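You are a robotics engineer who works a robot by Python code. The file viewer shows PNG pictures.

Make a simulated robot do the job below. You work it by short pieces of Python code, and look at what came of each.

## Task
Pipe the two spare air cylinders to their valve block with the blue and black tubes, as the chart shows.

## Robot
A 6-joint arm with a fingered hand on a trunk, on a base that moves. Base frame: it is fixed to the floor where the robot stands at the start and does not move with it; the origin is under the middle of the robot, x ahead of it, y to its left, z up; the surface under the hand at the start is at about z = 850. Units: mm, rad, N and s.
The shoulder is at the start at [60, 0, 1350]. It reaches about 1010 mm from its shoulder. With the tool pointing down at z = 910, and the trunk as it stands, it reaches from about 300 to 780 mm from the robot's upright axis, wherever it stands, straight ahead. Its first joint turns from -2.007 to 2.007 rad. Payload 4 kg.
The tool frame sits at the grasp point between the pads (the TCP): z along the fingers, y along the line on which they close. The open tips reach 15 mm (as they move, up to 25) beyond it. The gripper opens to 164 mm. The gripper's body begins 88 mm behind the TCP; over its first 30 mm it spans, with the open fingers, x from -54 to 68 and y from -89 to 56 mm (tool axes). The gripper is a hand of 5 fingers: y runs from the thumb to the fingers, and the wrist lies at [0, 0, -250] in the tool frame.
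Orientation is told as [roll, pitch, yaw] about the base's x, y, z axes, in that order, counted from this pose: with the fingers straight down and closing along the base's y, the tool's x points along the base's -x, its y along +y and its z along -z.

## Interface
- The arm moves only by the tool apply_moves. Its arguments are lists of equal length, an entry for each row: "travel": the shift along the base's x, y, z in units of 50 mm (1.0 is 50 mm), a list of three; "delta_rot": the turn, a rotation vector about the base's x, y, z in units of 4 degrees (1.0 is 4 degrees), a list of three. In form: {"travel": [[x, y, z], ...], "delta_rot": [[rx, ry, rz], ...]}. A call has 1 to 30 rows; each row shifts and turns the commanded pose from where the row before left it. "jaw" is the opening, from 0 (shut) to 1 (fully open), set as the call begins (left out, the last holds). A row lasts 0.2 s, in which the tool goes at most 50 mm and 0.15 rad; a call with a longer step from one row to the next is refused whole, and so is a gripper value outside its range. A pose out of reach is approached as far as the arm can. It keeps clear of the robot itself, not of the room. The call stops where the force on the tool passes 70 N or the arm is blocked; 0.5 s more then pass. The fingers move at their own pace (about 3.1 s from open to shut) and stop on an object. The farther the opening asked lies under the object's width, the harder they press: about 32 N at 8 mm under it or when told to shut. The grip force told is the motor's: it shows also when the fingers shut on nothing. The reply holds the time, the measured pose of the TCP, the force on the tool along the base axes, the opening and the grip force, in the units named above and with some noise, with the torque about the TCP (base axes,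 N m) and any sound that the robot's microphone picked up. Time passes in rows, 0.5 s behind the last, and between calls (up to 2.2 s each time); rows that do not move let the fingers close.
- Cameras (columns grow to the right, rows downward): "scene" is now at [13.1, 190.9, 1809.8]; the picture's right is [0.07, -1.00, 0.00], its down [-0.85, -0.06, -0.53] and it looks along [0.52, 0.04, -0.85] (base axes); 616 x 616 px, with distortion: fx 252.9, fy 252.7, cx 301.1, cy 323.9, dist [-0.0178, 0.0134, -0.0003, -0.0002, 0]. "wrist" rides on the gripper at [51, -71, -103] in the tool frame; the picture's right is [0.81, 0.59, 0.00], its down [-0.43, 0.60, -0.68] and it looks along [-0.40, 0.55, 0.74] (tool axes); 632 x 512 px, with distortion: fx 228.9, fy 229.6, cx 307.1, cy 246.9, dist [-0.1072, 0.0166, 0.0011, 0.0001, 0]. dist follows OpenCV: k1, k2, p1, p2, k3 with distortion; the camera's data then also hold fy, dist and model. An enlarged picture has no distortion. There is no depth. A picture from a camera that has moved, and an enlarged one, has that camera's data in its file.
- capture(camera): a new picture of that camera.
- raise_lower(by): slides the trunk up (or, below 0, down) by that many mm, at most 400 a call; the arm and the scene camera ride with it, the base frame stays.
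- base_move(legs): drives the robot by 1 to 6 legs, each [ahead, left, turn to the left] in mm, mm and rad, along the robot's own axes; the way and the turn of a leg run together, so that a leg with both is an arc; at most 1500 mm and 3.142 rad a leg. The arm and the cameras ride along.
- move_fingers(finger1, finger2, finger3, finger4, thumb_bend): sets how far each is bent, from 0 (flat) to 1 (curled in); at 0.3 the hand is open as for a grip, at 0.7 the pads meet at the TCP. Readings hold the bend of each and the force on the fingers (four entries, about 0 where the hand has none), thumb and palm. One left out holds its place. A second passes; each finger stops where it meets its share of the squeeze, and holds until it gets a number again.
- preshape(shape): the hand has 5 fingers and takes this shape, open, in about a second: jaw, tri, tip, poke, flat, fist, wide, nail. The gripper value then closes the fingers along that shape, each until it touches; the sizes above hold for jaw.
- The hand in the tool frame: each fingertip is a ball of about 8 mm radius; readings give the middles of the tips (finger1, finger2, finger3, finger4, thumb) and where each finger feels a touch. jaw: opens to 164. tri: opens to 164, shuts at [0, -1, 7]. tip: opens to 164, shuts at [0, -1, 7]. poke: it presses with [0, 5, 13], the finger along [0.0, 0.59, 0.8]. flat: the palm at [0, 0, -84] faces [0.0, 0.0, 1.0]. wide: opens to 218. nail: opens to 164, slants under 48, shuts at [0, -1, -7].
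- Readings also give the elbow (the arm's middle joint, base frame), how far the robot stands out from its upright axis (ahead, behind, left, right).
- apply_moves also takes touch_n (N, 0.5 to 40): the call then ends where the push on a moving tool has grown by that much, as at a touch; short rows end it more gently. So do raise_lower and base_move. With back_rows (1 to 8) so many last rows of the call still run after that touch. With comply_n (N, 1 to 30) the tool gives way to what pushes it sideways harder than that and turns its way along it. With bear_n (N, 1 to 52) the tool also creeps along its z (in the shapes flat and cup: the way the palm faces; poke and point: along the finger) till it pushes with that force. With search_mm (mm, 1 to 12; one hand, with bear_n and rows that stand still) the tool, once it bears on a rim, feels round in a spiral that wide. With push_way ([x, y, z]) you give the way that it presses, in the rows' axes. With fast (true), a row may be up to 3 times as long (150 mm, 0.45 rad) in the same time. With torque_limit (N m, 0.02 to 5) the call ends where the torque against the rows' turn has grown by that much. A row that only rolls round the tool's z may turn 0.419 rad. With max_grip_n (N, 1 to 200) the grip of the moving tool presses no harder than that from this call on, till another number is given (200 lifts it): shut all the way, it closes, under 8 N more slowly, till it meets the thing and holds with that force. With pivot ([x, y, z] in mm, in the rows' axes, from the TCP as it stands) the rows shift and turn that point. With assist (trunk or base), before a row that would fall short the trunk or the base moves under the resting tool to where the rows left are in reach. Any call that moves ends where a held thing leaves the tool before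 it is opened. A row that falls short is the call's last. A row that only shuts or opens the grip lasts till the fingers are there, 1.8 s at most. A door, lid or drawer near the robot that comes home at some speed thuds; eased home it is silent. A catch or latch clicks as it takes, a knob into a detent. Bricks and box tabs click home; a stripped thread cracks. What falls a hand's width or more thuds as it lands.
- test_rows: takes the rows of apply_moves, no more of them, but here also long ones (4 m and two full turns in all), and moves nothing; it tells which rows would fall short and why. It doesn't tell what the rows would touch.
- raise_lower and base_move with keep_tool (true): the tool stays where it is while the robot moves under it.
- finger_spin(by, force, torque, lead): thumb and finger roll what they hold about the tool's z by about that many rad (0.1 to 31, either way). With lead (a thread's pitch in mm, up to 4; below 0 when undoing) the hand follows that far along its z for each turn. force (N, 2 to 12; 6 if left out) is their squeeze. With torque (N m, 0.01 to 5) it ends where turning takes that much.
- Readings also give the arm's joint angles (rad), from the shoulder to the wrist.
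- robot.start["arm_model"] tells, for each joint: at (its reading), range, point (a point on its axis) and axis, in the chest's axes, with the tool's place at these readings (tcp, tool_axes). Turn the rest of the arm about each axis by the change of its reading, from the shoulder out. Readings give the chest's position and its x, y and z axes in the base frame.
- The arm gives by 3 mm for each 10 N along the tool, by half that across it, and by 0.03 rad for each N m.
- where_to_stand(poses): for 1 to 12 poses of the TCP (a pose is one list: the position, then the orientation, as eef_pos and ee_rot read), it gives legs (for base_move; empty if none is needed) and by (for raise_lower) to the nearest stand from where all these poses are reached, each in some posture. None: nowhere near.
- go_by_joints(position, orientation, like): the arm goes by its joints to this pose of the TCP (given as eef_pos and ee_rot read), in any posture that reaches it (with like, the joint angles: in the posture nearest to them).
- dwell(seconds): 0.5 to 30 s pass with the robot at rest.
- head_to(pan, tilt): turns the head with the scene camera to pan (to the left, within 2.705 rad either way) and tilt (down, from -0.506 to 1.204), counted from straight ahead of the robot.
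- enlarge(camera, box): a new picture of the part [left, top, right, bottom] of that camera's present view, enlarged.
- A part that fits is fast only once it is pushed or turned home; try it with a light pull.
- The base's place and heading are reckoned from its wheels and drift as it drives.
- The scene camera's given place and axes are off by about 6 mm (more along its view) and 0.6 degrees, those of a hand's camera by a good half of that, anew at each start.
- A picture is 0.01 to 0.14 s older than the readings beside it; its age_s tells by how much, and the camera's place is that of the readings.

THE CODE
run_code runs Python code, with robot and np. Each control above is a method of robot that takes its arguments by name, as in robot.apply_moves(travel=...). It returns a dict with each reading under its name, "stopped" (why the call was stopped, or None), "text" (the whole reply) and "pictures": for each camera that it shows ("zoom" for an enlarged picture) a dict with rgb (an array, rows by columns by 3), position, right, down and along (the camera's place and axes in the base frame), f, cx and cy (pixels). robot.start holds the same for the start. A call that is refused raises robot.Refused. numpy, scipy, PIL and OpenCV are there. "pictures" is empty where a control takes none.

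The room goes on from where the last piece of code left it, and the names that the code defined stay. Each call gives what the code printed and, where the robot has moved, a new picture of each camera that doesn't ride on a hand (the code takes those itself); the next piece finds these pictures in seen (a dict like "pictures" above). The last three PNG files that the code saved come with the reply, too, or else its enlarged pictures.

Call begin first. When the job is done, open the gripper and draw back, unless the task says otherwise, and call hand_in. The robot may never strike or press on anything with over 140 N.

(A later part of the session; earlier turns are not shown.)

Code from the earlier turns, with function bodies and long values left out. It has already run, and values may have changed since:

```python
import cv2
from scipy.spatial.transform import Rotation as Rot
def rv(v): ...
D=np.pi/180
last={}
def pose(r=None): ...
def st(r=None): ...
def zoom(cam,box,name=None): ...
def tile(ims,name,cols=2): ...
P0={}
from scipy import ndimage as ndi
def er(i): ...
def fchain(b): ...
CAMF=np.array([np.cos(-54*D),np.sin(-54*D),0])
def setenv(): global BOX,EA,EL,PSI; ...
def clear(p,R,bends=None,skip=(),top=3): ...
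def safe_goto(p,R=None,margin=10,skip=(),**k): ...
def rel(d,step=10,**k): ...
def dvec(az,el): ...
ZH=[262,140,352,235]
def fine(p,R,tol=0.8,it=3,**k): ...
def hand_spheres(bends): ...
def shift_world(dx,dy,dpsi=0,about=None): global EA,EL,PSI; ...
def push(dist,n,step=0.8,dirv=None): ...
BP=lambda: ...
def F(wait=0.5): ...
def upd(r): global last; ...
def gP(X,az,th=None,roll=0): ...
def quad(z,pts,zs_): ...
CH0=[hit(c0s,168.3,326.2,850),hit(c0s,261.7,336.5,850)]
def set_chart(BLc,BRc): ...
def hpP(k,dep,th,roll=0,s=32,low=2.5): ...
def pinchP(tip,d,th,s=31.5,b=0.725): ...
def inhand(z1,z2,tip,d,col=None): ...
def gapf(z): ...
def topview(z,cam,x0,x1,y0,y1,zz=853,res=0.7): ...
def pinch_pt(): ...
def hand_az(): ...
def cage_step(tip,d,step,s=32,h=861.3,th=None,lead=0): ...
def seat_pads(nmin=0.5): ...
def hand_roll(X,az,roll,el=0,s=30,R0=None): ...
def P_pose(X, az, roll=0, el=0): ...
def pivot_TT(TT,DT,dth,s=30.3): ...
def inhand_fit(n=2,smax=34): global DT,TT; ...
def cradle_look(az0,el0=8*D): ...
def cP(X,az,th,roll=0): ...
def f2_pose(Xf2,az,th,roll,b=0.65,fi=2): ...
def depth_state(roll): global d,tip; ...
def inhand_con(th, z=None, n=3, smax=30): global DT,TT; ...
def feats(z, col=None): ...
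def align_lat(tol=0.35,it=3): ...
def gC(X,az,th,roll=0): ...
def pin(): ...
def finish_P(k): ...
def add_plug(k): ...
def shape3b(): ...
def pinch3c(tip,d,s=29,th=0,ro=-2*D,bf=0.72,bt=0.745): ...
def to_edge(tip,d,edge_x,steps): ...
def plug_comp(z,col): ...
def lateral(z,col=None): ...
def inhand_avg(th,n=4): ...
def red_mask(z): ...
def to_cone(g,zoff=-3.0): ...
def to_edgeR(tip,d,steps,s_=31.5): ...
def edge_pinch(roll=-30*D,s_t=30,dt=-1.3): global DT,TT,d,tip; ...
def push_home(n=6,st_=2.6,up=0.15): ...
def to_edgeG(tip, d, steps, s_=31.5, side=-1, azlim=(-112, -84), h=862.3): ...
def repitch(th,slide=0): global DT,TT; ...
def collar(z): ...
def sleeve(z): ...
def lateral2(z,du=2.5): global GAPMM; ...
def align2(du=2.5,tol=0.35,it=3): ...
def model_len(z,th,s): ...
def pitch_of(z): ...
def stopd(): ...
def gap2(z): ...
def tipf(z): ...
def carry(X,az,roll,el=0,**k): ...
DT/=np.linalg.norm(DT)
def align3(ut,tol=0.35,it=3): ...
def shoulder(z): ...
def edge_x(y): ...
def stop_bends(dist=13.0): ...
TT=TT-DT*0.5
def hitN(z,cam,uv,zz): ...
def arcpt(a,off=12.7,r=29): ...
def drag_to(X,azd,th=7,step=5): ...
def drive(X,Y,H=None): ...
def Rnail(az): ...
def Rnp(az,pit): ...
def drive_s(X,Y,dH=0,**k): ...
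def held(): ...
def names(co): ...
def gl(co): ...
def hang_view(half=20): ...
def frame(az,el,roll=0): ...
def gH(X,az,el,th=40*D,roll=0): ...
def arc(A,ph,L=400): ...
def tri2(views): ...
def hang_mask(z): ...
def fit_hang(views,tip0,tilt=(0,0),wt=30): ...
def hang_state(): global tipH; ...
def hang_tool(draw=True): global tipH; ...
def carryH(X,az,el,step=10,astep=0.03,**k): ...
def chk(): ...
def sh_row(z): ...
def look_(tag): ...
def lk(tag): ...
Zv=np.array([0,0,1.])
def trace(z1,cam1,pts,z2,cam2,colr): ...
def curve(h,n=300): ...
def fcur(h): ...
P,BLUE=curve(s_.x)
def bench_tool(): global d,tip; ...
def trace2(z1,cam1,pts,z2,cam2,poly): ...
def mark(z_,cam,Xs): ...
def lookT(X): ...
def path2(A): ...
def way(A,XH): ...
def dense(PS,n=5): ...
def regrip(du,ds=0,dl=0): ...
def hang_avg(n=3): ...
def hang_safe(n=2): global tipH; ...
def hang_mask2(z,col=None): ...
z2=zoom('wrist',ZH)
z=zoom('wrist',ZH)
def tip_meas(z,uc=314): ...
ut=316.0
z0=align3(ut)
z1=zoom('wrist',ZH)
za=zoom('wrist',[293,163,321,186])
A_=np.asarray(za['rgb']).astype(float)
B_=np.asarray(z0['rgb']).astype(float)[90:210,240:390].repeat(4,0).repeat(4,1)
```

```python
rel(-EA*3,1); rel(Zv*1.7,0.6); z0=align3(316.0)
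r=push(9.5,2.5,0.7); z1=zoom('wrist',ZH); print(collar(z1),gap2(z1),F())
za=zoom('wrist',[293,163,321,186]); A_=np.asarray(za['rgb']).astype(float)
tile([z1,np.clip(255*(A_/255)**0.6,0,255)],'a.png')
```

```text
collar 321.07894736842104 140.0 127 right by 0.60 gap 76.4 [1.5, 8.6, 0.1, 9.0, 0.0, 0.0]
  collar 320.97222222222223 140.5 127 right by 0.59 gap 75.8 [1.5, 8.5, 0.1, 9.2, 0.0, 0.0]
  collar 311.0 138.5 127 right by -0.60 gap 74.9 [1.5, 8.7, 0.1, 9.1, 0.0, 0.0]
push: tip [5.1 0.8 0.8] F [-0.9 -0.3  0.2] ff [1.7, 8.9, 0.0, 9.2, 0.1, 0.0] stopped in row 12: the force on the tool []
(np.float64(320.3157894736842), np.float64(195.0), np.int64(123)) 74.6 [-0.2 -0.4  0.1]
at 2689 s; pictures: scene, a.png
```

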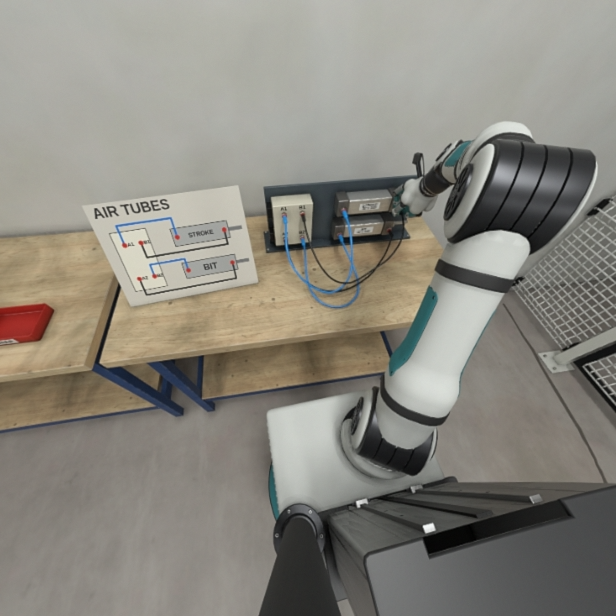

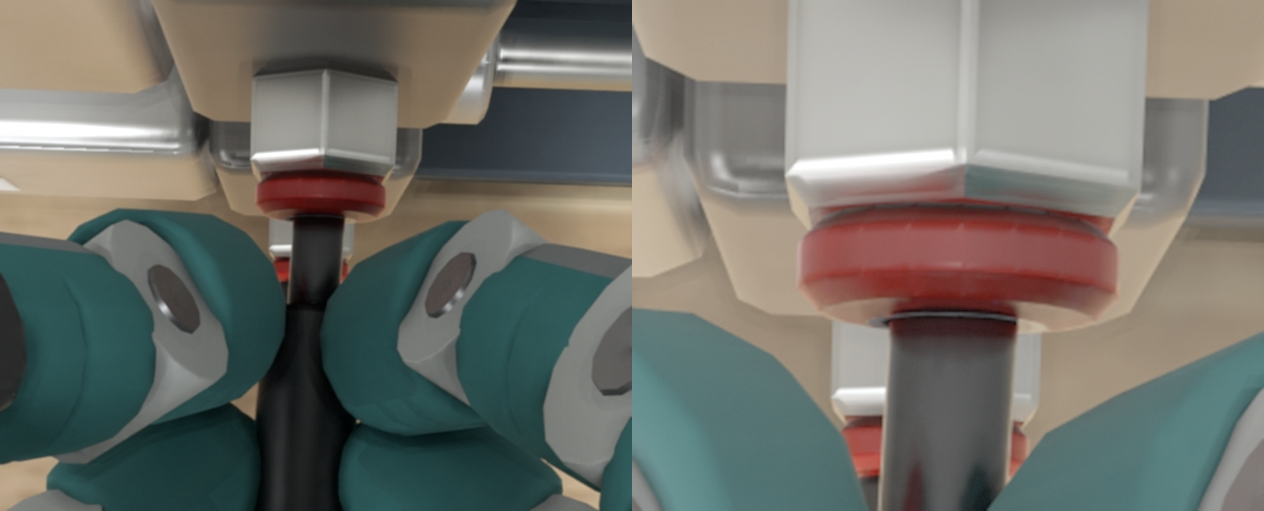

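```python
ims=[]
rel(-EL*0.9,0.5); look_('right')
r=push(2.6,3.5,0.5); look_('push')
p,R=pose(); print([clear(p,R,[b,0.69,1,0.69,b],top=1) for b in (0.64,0.61,0.585)])
tile(ims,'a.png')
```

```text
right collar [311.2 192.5 123. ] shoulder 302 gap 74.8 F [-0.5  0.1 -0.3] [1.5, 8.6, 0.0, 9.2, 0.1, 0.1]
push: tip [4.6 0.2 0.3] F [-3.5  0.6 -1.3] ff [1.2, 9.4, 0.1, 9.9, 0.1, 0.0]  []
push collar [312.6 201.5 123. ] shoulder 310 gap 73.5 F [-3.6 -0.2 -0.5] [1.3, 9.5, 0.1, 9.9, 0.1, 0.0]
[[(6.0, 'fitSR', 'f1.2')], [(4.6, 'fitSR', 'f1.2')], [(5.6, 'fitSR', 'f1.2')]]
at 2692 s; pictures: scene, a.png
```

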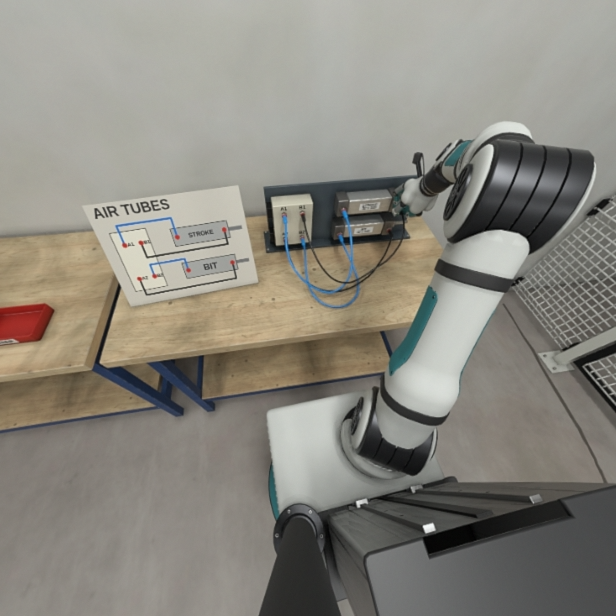

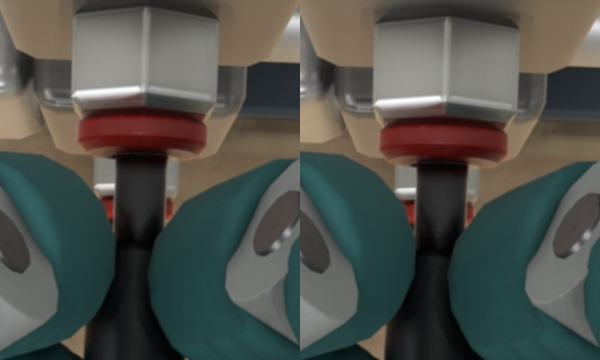

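```python
ims=[]
upd(robot.move_fingers(finger1=0.585,thumb_bend=0.585)); upd(robot.dwell(seconds=0.5)); lk('open')
for tag,mv in (('up',Zv*1.2+EA*0.2),('up',Zv*1.2+EA*0.2)):
    if GAPMM<7.6: break
    rel(mv,0.5); f=lk(tag)
tile(ims,'a.png',4)
```

```text
open collar u 313.8 v 208.5 w 123 | tip u 312.0 v 228 slope 2.1 sleeve w 99.0  shoulder to face 9.6 mm
     F [-3.3  0.1 -0.6] [0.0, 9.5, 0.0, 9.7, 0.0, 0.0] 74.7 tcp [-28.9  -0.6   2. ]
up collar u 312.4 v 213.0 w 122 | tip u 310.3 v 233 slope 1.6 sleeve w 99.0  shoulder to face 9.0 mm
     F [-3.1  0.4 -0.7] [0.0, 9.5, 0.0, 9.8, 0.0, 0.1] 74.4 tcp [-28.4  -0.5   4.1]
up collar u 311.2 v 214.5 w 122 | tip u 309.9 v 234 slope 1.5 sleeve w 98.0  shoulder to face 9.0 mm
     F [-3.7 -0.  -0.3] [0.0, 9.5, 0.0, 9.8, 0.0, 0.0] 74.1 tcp [-28.5  -0.9   4.6]
at 2697 s; pictures: scene, a.png
```

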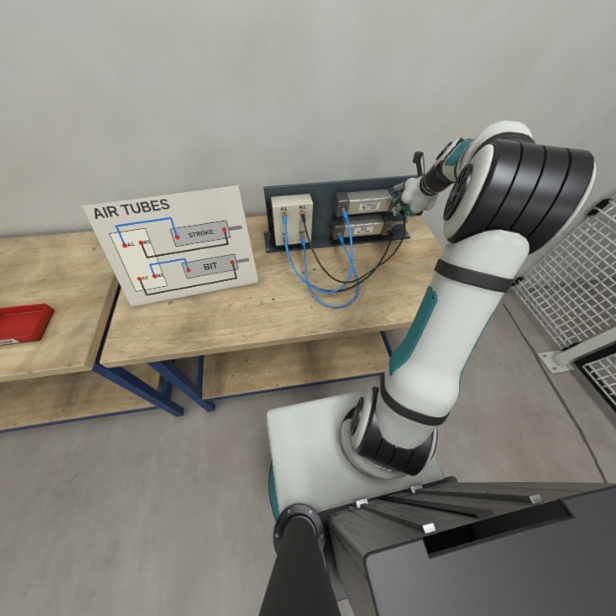

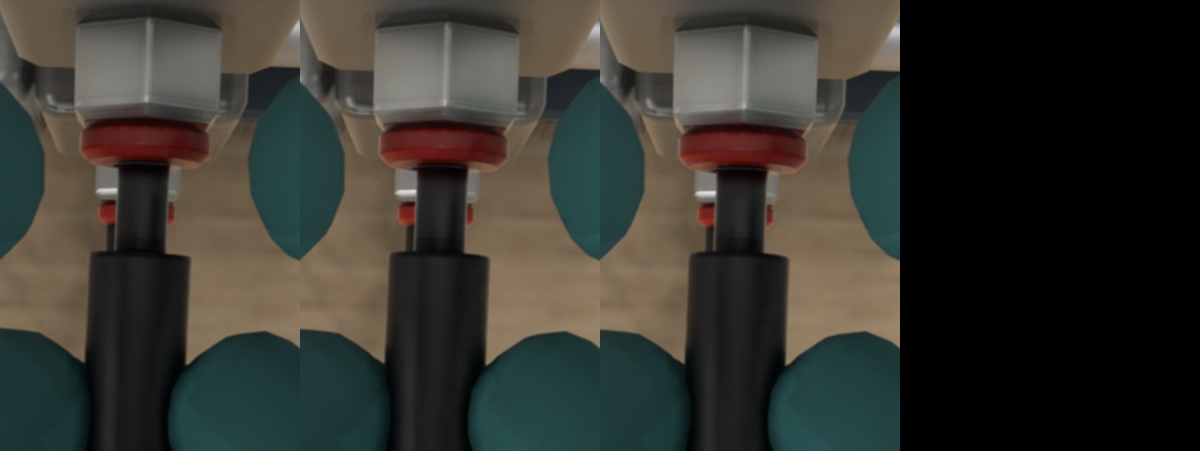

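```python
ims=[]
rel(-Zv*1.6,0.5); lk('mid')
for i in range(3):
    r=push(1.5,3.0,0.5); f=lk('push')
    if GAPMM<6.2 or f[0]<-6.5: break
tile(ims,'a.png',4)
```

```text
mid collar u 312.9 v 216.5 w 122 | tip u 311.1 v 236 slope 1.9 sleeve w 99.0  shoulder to face 8.9 mm
     F [-3.5  0.3 -0.7] [0.1, 9.7, 0.0, 9.9, 0.0, 0.0] 74.5 tcp [-27.4  -0.1   4.2]
push: tip [7.3 1.5 1.9] F [-5.5 -1.1 -1.2] ff [0.0, 10.2, 0.0, 10.1, 0.0, 0.1]  []
push collar u 316.0 v 226.0 w 122 | tip u 313.1 v 246 slope 2.6 sleeve w 99.0  shoulder to face 8.6 mm
     F [-5.4 -0.2 -0.8] [0.0, 10.2, 0.0, 10.1, 0.0, 0.1] 73.7 tcp [-26.3   0.5   3.8]
push: tip [ 8.2 -0.3  1.9] F [-3.8  0.7 -0.6] ff [0.0, 9.5, 0.0, 9.7, 0.1, 0.0]  []
push collar u 311.3 v 242.0 w 121 | tip u 310.5 v 262 slope 2.4 sleeve w 99.0  shoulder to face 6.3 mm
     F [-4.3  0.2 -1. ] [0.0, 9.5, 0.0, 9.6, 0.0, 0.0] 74.5 tcp [-25.2  -1.3   3.7]
push: tip [10.4  1.2  1.6] F [-5.3  0.2 -0.8] ff [0.1, 10.1, 0.0, 10.0, 0.0, 0.0]  []
push collar u 314.9 v 252.0 w 121 | tip u 313.0 v 272 slope 3.1 sleeve w 99.0  shoulder to face 5.5 mm
     F [-5.5  0.3 -0.7] [0.0, 10.1, 0.1, 9.8, 0.1, 0.1] 73.7 tcp [-23.1   0.2   3.4]
at 2703 s; pictures: scene, a.png
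```

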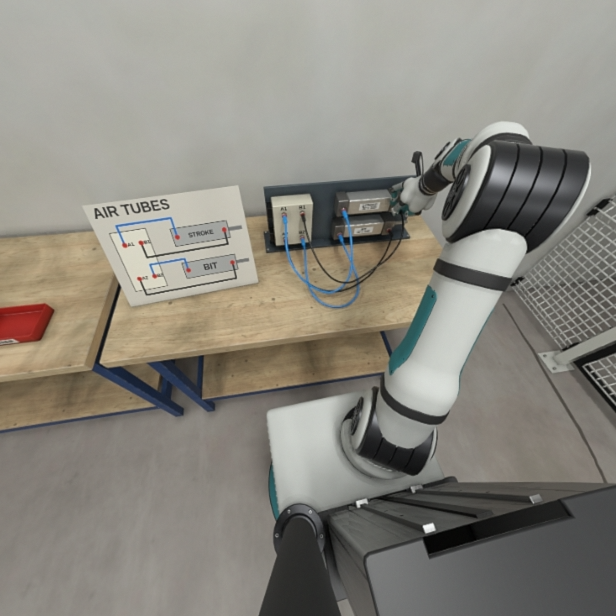

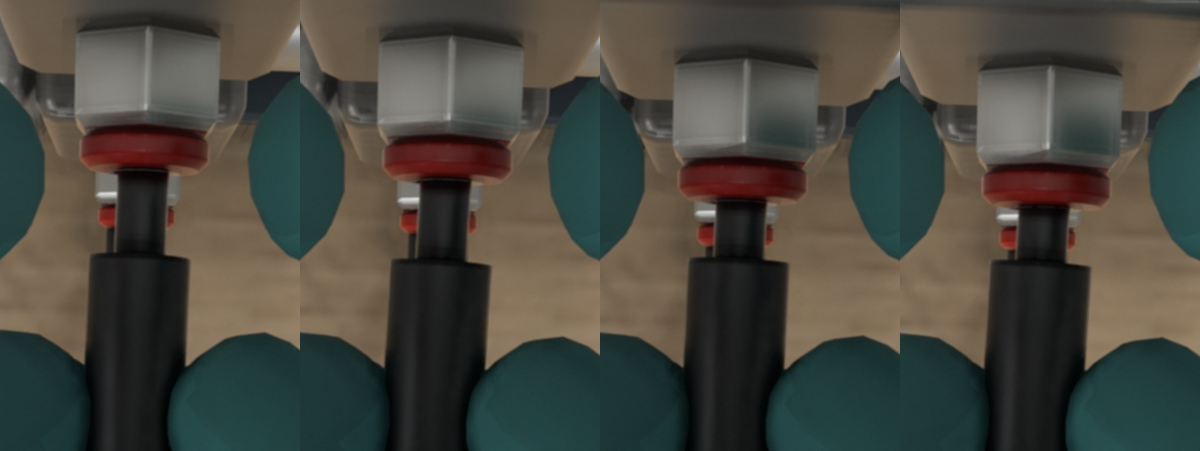

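```python
zz_=to_cone(GAPMM,zoff=-2.5); print(collar(zz_[1])); lateral(zz_[1])
tile(zz_,'a.png')
```

```text
F [-5.  -0.4 -0.6] depth 10.4
F [-2.1 -0.3 -0.8] depth 9.4
F [-1.  -0.1 -0.6] depth 8.3
F [ 0.7  0.4 -0.5] depth 7.4
pinch [-26.7   1.9   3.4]
pads [-34.6  -0.7  -1.6] [ 0.1  0.3 -0.3] [0.588, 0.387, 0.0, 1.7, 0.789, 0.508, 1.384]
(np.float64(317.3076923076923), np.float64(174.0), np.int64(124))
collar u 317.3 v 174.0 w 124 | tip u 360.3 v 194 slope 19.9 sleeve w 74.0  shoulder to face 0.0 mm
at 2710 s; pictures: scene, a.png
```

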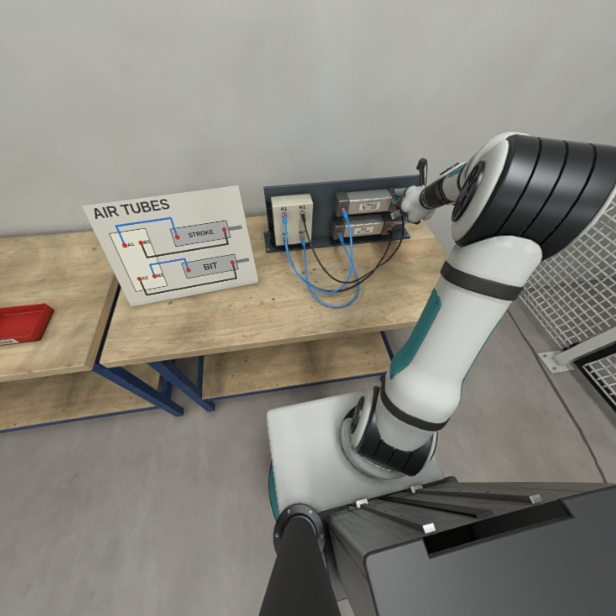

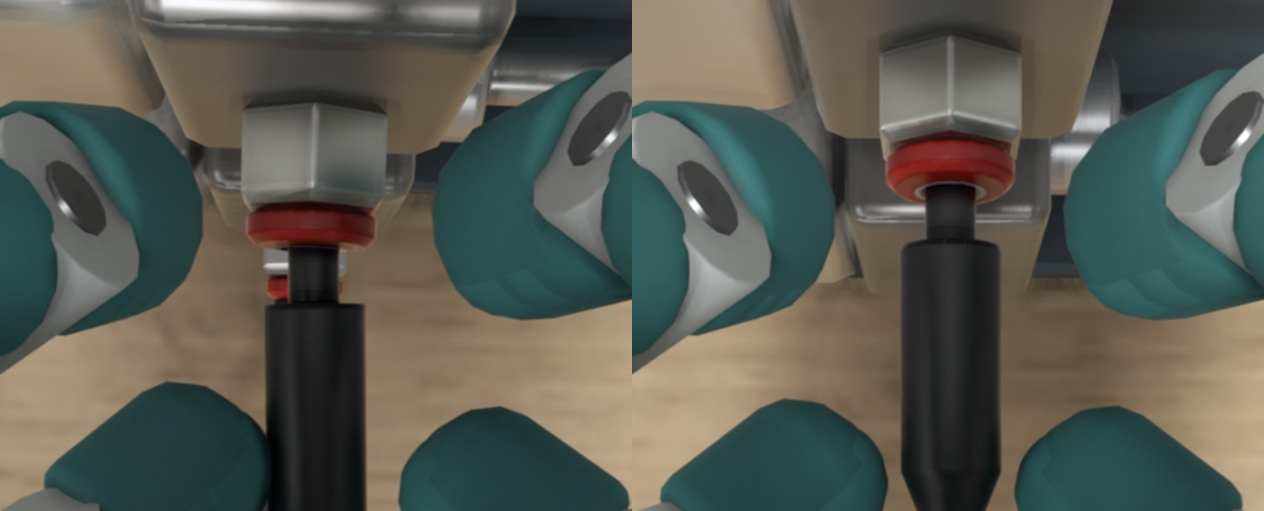

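```python
rel(-EA*2.7,0.7); z0=zoom('wrist',ZH); print(collar(z0))
tile([z0],'a.png',1)
```

```text
(np.float64(314.1842105263158), np.float64(144.0), np.int64(126))
at 2711 s; pictures: scene, a.png
```

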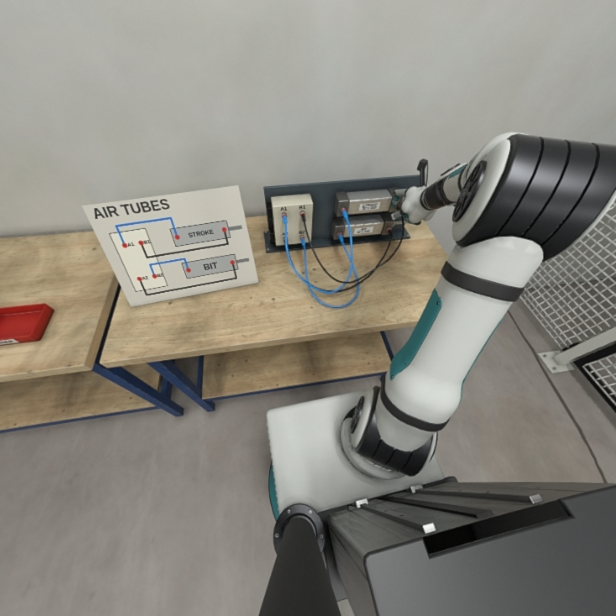

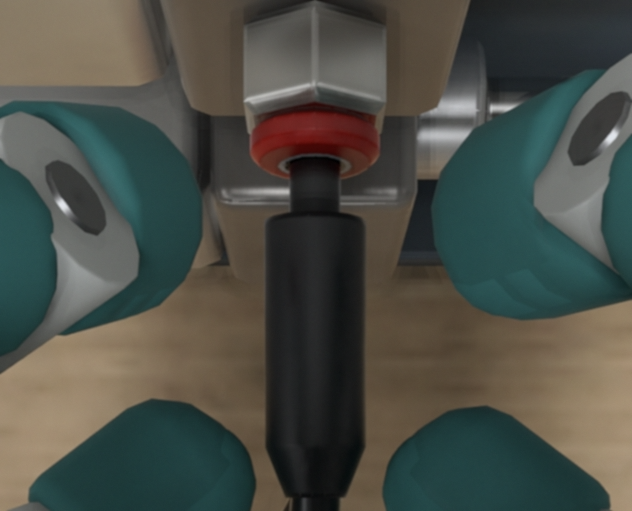

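```python
rel(Zv*0.8+EL*0.3,0.5); z0=zoom('wrist',ZH); print(collar(z0))
upd(robot.move_fingers(finger2=0.772,finger4=0.772)); z1=zoom('wrist',ZH); print(pin(),F(),last['finger forces'],gapf(z1),collar(z1))
tile([z0,z1],'a.png')
```

```text
(np.float64(313.1904761904762), np.float64(146.0), np.int64(124))
[-35.6  -1.8   1.4] [-2.7  0.2 -0. ] [0.0, 7.7, 0.0, 7.8, 0.1, 0.0] 34.8 (np.float64(314.70454545454544), np.float64(139.5), np.int64(124))
at 2713 s; pictures: scene, a.png
```

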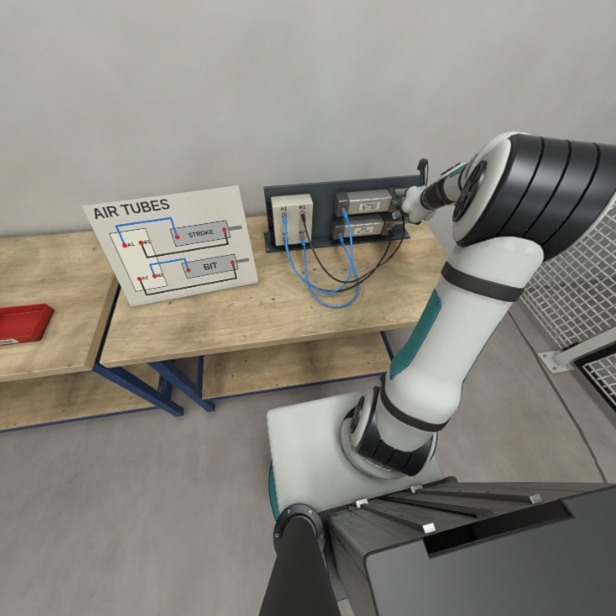

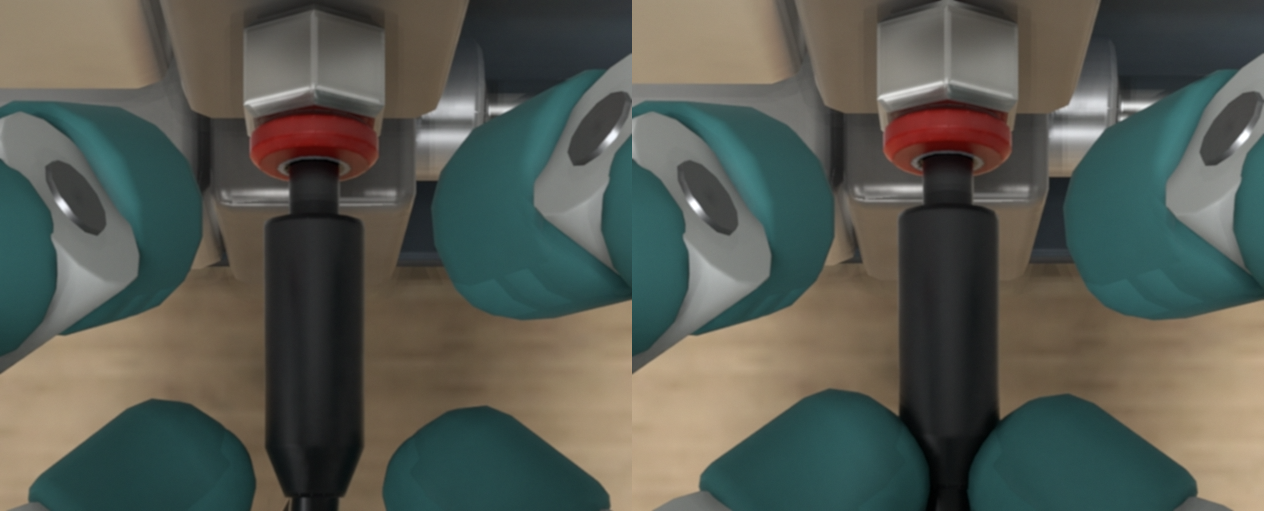

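```python
snap,ims=push_home(n=7,up=0.1); print(snap)
tile(ims,'a.png',3)
```

```text
push: tip [-0.6  0.   4. ] F [-6.2  1.  -0.5] ff [0.0, 9.5, 0.0, 9.7, 0.1, 0.0]  []
  F [-6.2  0.1 -0.3] [0.0, 9.8, 0.0, 9.8, 0.0, 0.0] pinch [-35.   -0.6   0.2] pads [-36.6  -0.1   1.5] gap 34.3
push: tip [-1.1  1.3  5.9] F [-9.2  0.1 -1. ] ff [0.1, 11.1, 0.1, 10.5, 0.0, 0.0]  []
  F [-9.6 -0.1 -0.5] [0.1, 11.1, 0.0, 10.5, 0.0, 0.0] pinch [-35.8   0.6   1.4] pads [-37.8   1.2   1.4] gap 34.7
push: tip [1.2 1.8 6.4] F [-10.8  -0.8  -0.3] ff [0.1, 11.6, 0.0, 10.8, 0.0, 0.0]  []
  F [-10.7   0.   -0.4] [0.1, 11.6, 0.0, 10.8, 0.1, 0.0] pinch [-33.9   1.3   1.7] pads [-35.4   1.3   1.7] gap 35.2
push: tip [2.6 0.6 7.5] F [-13.7   0.   -0.1] ff [0.0, 12.2, 0.0, 11.8, 0.1, 0.1]  []
  F [-13.3   0.1  -0.6] [0.1, 12.3, 0.1, 11.8, 0.1, 0.0] pinch [-33.   -0.2   1.5] pads [-34.3   0.7   2.5] gap 36.7
push: tip [ 4.2 -0.8  8.8] F [-16.9   0.    0.4] ff [0.0, 12.8, 0.0, 12.7, 0.1, 0.1]  []
  F [-16.1  -0.1  -0.4] [0.0, 12.9, 0.0, 12.6, 0.0, 0.1] pinch [-31.8  -1.4   1.4] pads [-34.1  -0.9   2.9] gap 39.0
   >> ['heard: snap']
push: tip [6.6 0.7 8.7] F [-13.2  -1.6   0. ] ff [0.1, 12.1, 0.1, 10.9, 0.0, 0.0]  ['heard: snap']
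  F [-12.9  -1.6  -0.2] [0.0, 12.3, 0.1, 10.8, 0.0, 0.0] pinch [-29.5   0.3   2.8] pads [-31.4  -0.1   2.5] gap 37.4
True
at 2724 s; pictures: scene, a.png
```

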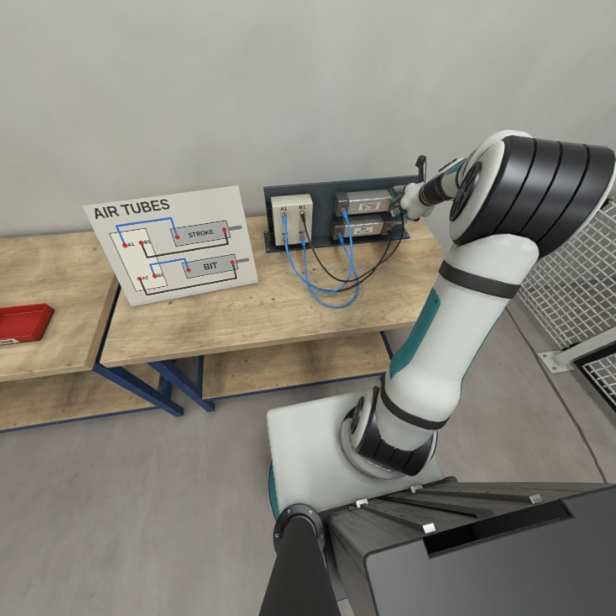

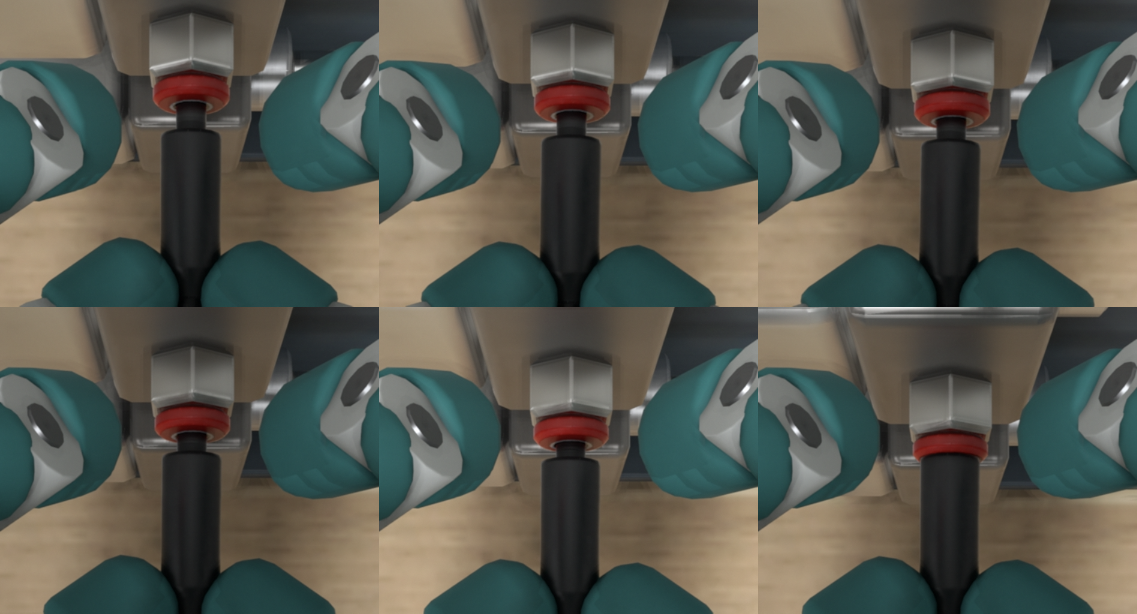

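```python
zz_=finish_P('SR'); add_plug('SR')
r=safe_goto(*gP([450,-140,1150],0,30*D)); st()
upd(robot.head_to(pan=0.0,tilt=0.9))
zs=zoom('scene',[100,150,480,400])
tile(zz_+[zs],'a.png')
print(CH0 if 'CH0' in globals() else None)
```

```text
F [-13.2  -1.6  -0. ] depth 6.6
F [-6.1 -0.4 -1.7] depth 5.7
F [-1.9 -0.5 -2.5] depth 3.8
F [-0.1 -0.2 -2. ] depth 3.1
pads [-33.4   0.4  -0.2]
clear (3.8, 'cyl', 'f1.2')
grip [-21.1   0.2   0.2] [-2.8 -0.   0.1] [0.1, 8.6, 0.0, 9.1, 0.0, 0.1]
pull [1.7 0.1 0.1] [-23.   -0.8  -0.2]
pull [ 5.4 -0.5 -0.2] [-24.3   0.6   0.5]
F [ 5.6 -0.8 -0.2] depth 9.5
F [1.6 0.2 0. ] depth 11.2
pos [447.3, -138.1, 1159.4] rot [-0.44, 0.295, 2.129] F [-0.4, -0.4, -0.2] op 25.4 g 0.1 ff [0.1, 0.1, 0.0, 0.1, 0.0, 0.0] q [0.777, 0.096, 0.0, 1.651, 0.424, 1.049, 1.576] 
[array([548.5, 810.5, 850. ]), array([526. , 389.7, 850. ])]
at 2744 s; pictures: scene, a.png
```

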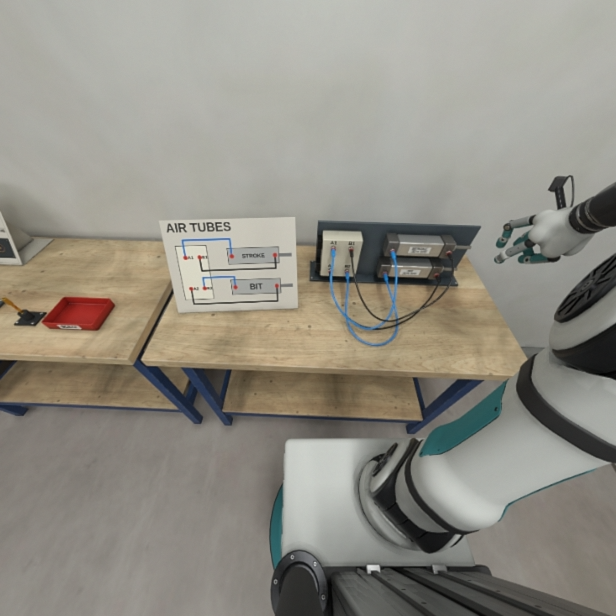

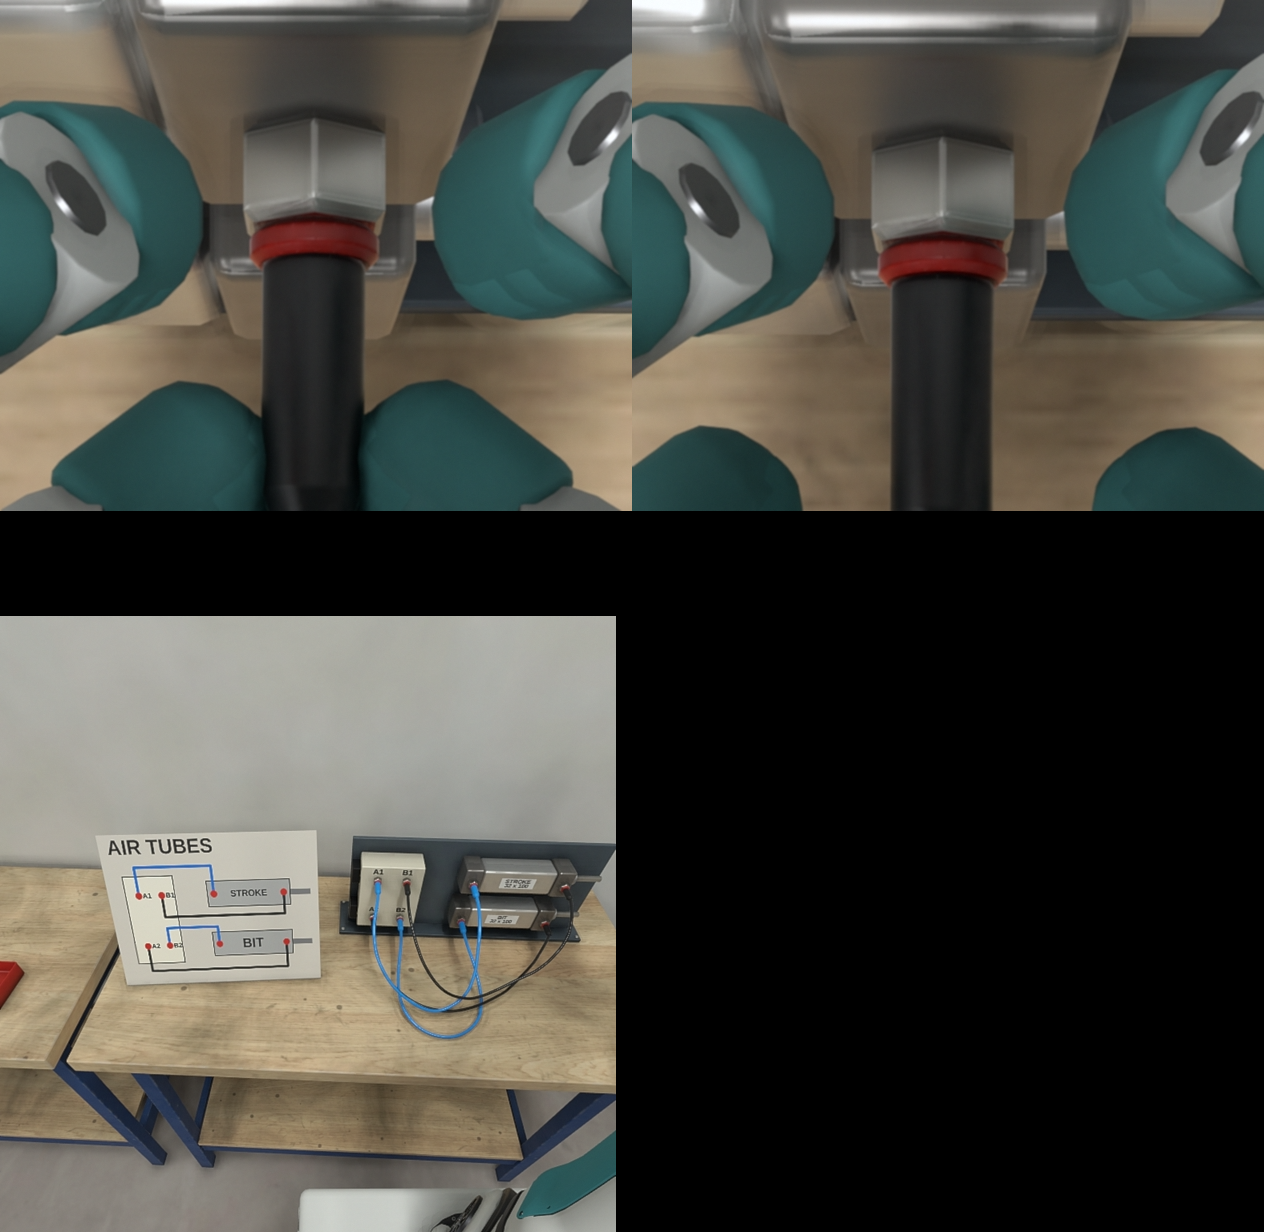

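```python
zc1=zoom('scene',[155,200,305,330]); zc2=zoom('scene',[310,205,480,360])
cl=hitN(zs,'scene',np.array([128,985-616.]),850); cr=hitN(zs,'scene',np.array([320,977-616.]),850); print(cl,cr,CH0)
tile([zc1,zc2],'a.png')
```

```text
[542.  804.5 850. ] [558.8 382.8 850. ] [array([548.5, 810.5, 850. ]), array([526. , 389.7, 850. ])]
at 2744 s; pictures: a.png
```

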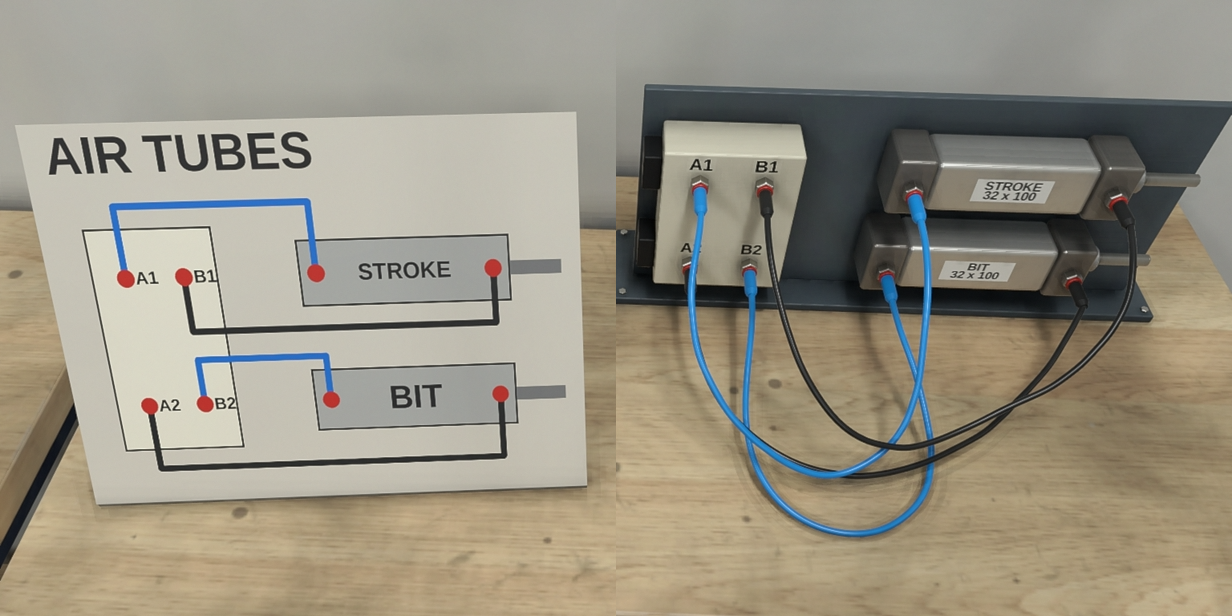

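```python
s0=robot.start['pictures']['scene']; s1=robot.capture(camera='scene')['pictures']['scene']
def und(p_):
    K=np.array([[p_['f'],0,p_['cx']],[0,p_.get('fy',p_['f']),p_['cy']],[0,0,1]]); q_=dict(p_); q_['rgb']=cv2.undistort(np.asarray(p_['rgb']).astype(np.uint8),K,np.array(p_['dist'],float)); return q_
t0_=topview(und(s0),'scene',250,950,-400,900,zz=850,res=1.6); t1_=topview(und(s1),'scene',250,950,-400,900,zz=850,res=1.6)
tile([t0_,t1_],'a.png',1)
```

```text
at 2744 s; pictures: a.png
```

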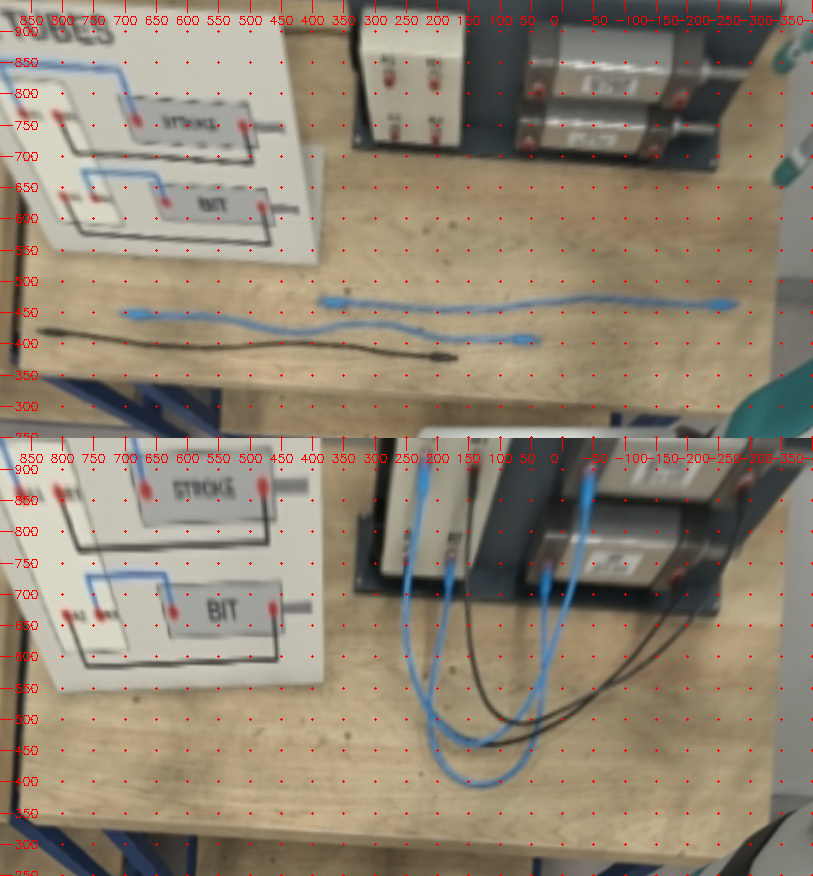

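```python
CL=np.array([543,806,850.]); CR=np.array([559.5,383,850.]); set_chart(CL,CR)
eC=(CL-CR)/np.linalg.norm(CL-CR); fC=np.array([eC[1],-eC[0],0]); upC=fC*np.sin(29*D)+[0,0,np.cos(29*D)]; nb=fC*np.cos(29*D)-[0,0,np.sin(29*D)]
TUBES=np.vstack([BLUE[::4],np.linspace([615,264,924],[520,255,885],12),np.linspace([520,255,885],[465,190,860],12),np.linspace([613,207,1020],[520,190,930],12)])
BOX['solen']=(P0['A1']+EA*45+EL*48+[0,0,-48],BP().T,np.array([25,16,75.]))
BL_=[(n,c_0,Rb,h_) for n,(c_0,Rb,h_) in BOX.items() if n in ('chart','chartbase','chartgus','block','panel','pbase','table','plugA1','plugA2','plugB1','solen','fitA1','fitA2')]
def dist_all(W_,r_0,names):
    out=np.full(len(W_),1e9)
    for n,c_0,Rb,h_ in BL_:
        if n not in names: continue
        q_=np.abs((W_-c_0)@Rb)-h_; out=np.minimum(out,np.linalg.norm(np.maximum(q_,0),axis=1)+np.minimum(q_.max(1),0)-r_0)
    if 'tubes' in names: out=np.minimum(out,np.linalg.norm(W_[:,None]-TUBES[None],axis=2).min(1)-r_0-3)
    return out
OTH=('block','panel','pbase','table','plugA1','plugA2','plugB1','solen','fitA1','fitA2','tubes'); CHN=('chart','chartbase','chartgus')
HS={}
def score(x,i,b,bo,h):
    key=(i,b,bo)
    if key not in HS:
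        bs=[bo]*5; bs[i-1]=b
        S_,N_=hand_spheres(bs); HS[key]=(S_,np.array([n==f'f{i}.2' for n in N_]),np.array([n==f'f{i}.1' for n in N_]),er(i)*fchain(b)[-1][0]+[0,0,fchain(b)[-1][1]])
    S_,m2,m1,tp=HS[key]; R=rv(x); X=CR+eC*11+upC*h/np.cos(29*D)+nb*13; p=X-R@tp; W_=S_[:,:3]@R.T+p
    dc=dist_all(W_,S_[:,3],CHN); c1=min(dc[~m2&~m1].min(),dc[m1].min()+8,dc[m2].min()+13)
    dc2=dist_all(W_-eC*15+fC*6,S_[:,3],CHN); c1=min(c1,dc2[~m2&~m1].min(),dc2[m2|m1].min()+10)
    c2=min(dist_all(W_+o,S_[:,3],OTH).min() for o in (0*eC,-eC*24+fC*6,-fC*44,-fC*38-eC*24))
    return min(c1,c2),c1,c2,p,R
rng=np.random.default_rng(0); res=[]
for it in range(5000):
    i=int(rng.choice([1,2,3,4,5])); b=float(rng.choice([0.6,0.7,0.78])); bo=float(rng.choice([0.3,0.42,0.52])); h=float(rng.choice([70,90,110]))
    zt=dvec(rng.uniform(-10,70)*D,-rng.uniform(15,75)*D); xr=np.cross(zt,[0,0,1.]); xr/=np.linalg.norm(xr)
    # the hooking finger's side faces right or right-back
    sd_=rv(zt*rng.uniform(-70,70)*D)@xr; R=np.array([sd_,np.cross(zt,sd_),zt]).T@np.array([er(i),np.cross([0,0,1.],er(i)),[0,0,1.]])
    x=Rot.from_matrix(R).as_rotvec(); sc=score(x,i,b,bo,h); res.append((sc[0],i,b,bo,h,x,sc[1],sc[2]))
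res.sort(key=lambda r:-r[0])
for r_0 in res[:14]: R=rv(r_0[5]); print(round(r_0[0],1),r_0[1:5],'z',np.round(R[:,2],2).tolist(),'cam',np.round(R@CAMF,2).tolist(),round(r_0[6],1),round(r_0[7],1))
```

```text
-0.4 (3, 0.7, 0.3, 110.0) z [0.74, 0.45, -0.5] cam [-0.39, 0.89, 0.22] -0.1 -0.4
-4.0 (1, 0.6, 0.42, 110.0) z [0.43, 0.41, -0.8] cam [0.47, 0.66, 0.59] -4.0 -1.6
-4.5 (3, 0.6, 0.3, 110.0) z [0.45, 0.53, -0.71] cam [-0.37, 0.84, 0.39] -4.5 9.6
-5.0 (2, 0.6, 0.3, 90.0) z [0.75, 0.59, -0.3] cam [-0.05, 0.5, 0.87] -3.1 -5.0
-5.2 (1, 0.6, 0.3, 110.0) z [0.8, 0.53, -0.28] cam [0.56, -0.5, 0.67] -5.2 3.2
-5.7 (1, 0.6, 0.42, 110.0) z [0.42, 0.42, -0.8] cam [0.38, 0.72, 0.58] -4.2 -5.7
-6.5 (3, 0.6, 0.3, 70.0) z [0.55, 0.62, -0.55] cam [-0.45, 0.78, 0.43] -6.5 -5.6
-6.6 (5, 0.6, 0.42, 110.0) z [0.3, 0.48, -0.82] cam [0.86, -0.51, 0.02] -3.8 -6.6
-6.6 (1, 0.6, 0.42, 90.0) z [0.39, 0.38, -0.84] cam [0.5, 0.68, 0.54] -6.6 -0.8
-6.6 (4, 0.6, 0.3, 70.0) z [0.77, 0.57, -0.28] cam [-0.64, 0.73, -0.26] -6.6 -6.4
-6.8 (3, 0.6, 0.3, 70.0) z [0.42, 0.57, -0.7] cam [-0.45, 0.81, 0.39] -6.8 -2.3
-6.8 (2, 0.6, 0.42, 110.0) z [0.36, 0.45, -0.82] cam [-0.69, 0.71, 0.08] -6.3 -6.8
-6.8 (2, 0.7, 0.3, 90.0) z [0.35, 0.47, -0.81] cam [0.56, 0.59, 0.58] -6.8 -6.6
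-7.1 (3, 0.6, 0.3, 110.0) z [0.39, 0.54, -0.74] cam [-0.39, 0.83, 0.4] -7.1 8.1
at 2744 s; pictures: none, as the robot has not moved
```

```python
BV=[0.1,0.2,0.3,0.4,0.5,0.56,0.62,0.7,0.78]
FS={(i,b):hand_spheres([b]*5)[0][14*(i-1):14*i] for i in range(1,6) for b in BV}
S_,N_=hand_spheres([0.3]*5); BODY=S_[70:]; print(N_[:14],N_[70])
OFFS=[0*eC,-eC*24+fC*6,-fC*44,-fC*38-eC*24]
def cl_(Sx,R,p,hook=False):
    W_=Sx[:,:3]@R.T+p; dc=dist_all(W_,Sx[:,3],CHN); dc2=dist_all(W_-eC*14+fC*6,Sx[:,3],CHN)
    if hook: dc=dc+np.r_[np.zeros(6),0,3,6,9,10,12,13,13]; dc2=dc2+np.r_[np.zeros(6),np.ones(8)*8]
    Wa=np.vstack([W_+o for o in OFFS]); return min(dc.min(),dc2.min(),dist_all(Wa,np.tile(Sx[:,3],4),OTH).min())
def score2(x,i,b,h):
    R=rv(x); tp=FS[(i,b)][-1,:3]; X=CR+eC*10+upC*h/np.cos(29*D)+nb*13; p=X-R@tp
    m=min(cl_(BODY,R,p),cl_(FS[(i,b)],R,p,True)); bs=[]
    if m<-15: return m-50,None,p,R
    for j in range(1,6):
        if j==i: bs.append(b); continue
        c_1=[(min(cl_(FS[(j,bb)],R,p),25)-abs(bb-0.4),bb) for bb in (0.1,0.3,0.4,0.5,0.56)]; v,bb=max(c_1); bs.append(bb); m=min(m,v)
    return m,bs,p,R
import time; t_0=time.time(); out=[]
for r_0 in res[:12]:
    for h in (110.,150.):
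        x=r_0[5].copy(); i,b=r_0[1],r_0[2]; best=score2(x,i,b if b in BV else 0.62,h); b=b if b in BV else 0.62
        for it in range(70):
            x2=Rot.from_matrix(rv(rng.normal(0,0.13 if it<40 else 0.05,3))@rv(x)).as_rotvec(); b2=float(rng.choice([0.5,0.56,0.62,0.7,0.78])) if rng.random()<0.3 else b
            sc=score2(x2,i,b2,h)
            if sc[0]>best[0]: best,x,b=sc,x2,b2
        out.append((best[0],i,h,best[1],best[2],best[3]))
    if time.time()-t_0>100: break
out.sort(key=lambda r:-r[0])
for o in out[:14]: print(round(o[0],1),o[1:4],'z',np.round(o[5][:,2],2).tolist(),'cam',np.round(o[5]@CAMF,2).tolist())
```

```text
['f1.0', 'f1.0', 'f1.0', 'f1.0', 'f1.0', 'f1.0', 'f1.1', 'f1.1', 'f1.1', 'f1.1', 'f1.2', 'f1.2', 'f1.2', 'f1.2'] body
12.1 (3, 150.0, [0.1, 0.1, 0.62, 0.1, 0.4]) z [0.39, 0.67, -0.64] cam [-0.41, 0.74, 0.53]
11.4 (3, 150.0, [0.1, 0.1, 0.62, 0.1, 0.4]) z [0.48, 0.64, -0.6] cam [-0.41, 0.77, 0.5]
10.6 (3, 150.0, [0.1, 0.1, 0.62, 0.1, 0.4]) z [0.52, 0.62, -0.59] cam [-0.34, 0.78, 0.53]
8.2 (4, 150.0, [0.4, 0.4, 0.1, 0.5, 0.1]) z [0.73, 0.65, -0.21] cam [-0.67, 0.65, -0.36]
8.0 (3, 150.0, [0.1, 0.1, 0.7, 0.1, 0.1]) z [0.56, 0.49, -0.66] cam [-0.44, 0.86, 0.27]
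7.9 (3, 110.0, [0.1, 0.3, 0.62, 0.1, 0.3]) z [0.61, 0.53, -0.59] cam [-0.28, 0.84, 0.46]
7.2 (1, 150.0, [0.62, 0.1, 0.1, 0.3, 0.1]) z [0.83, 0.5, -0.23] cam [0.53, -0.61, 0.59]
7.1 (3, 110.0, [0.1, 0.1, 0.62, 0.1, 0.1]) z [0.65, 0.47, -0.61] cam [-0.3, 0.88, 0.36]
6.4 (2, 150.0, [0.1, 0.62, 0.1, 0.1, 0.3]) z [0.81, 0.52, -0.29] cam [0.01, 0.48, 0.88]
6.4 (2, 110.0, [0.1, 0.56, 0.3, 0.1, 0.3]) z [0.8, 0.53, -0.28] cam [-0.04, 0.51, 0.86]
5.9 (3, 110.0, [0.1, 0.1, 0.56, 0.3, 0.1]) z [0.79, 0.45, -0.42] cam [-0.59, 0.76, -0.28]
5.6 (3, 110.0, [0.1, 0.1, 0.7, 0.1, 0.1]) z [0.72, 0.41, -0.56] cam [-0.35, 0.91, 0.22]
5.5 (2, 110.0, [0.1, 0.5, 0.3, 0.3, 0.4]) z [0.6, 0.55, -0.58] cam [-0.1, 0.78, 0.62]
5.5 (1, 110.0, [0.5, 0.3, 0.1, 0.3, 0.1]) z [0.73, 0.5, -0.47] cam [0.66, -0.31, 0.68]
at 2744 s; pictures: none, as the robot has not moved
```

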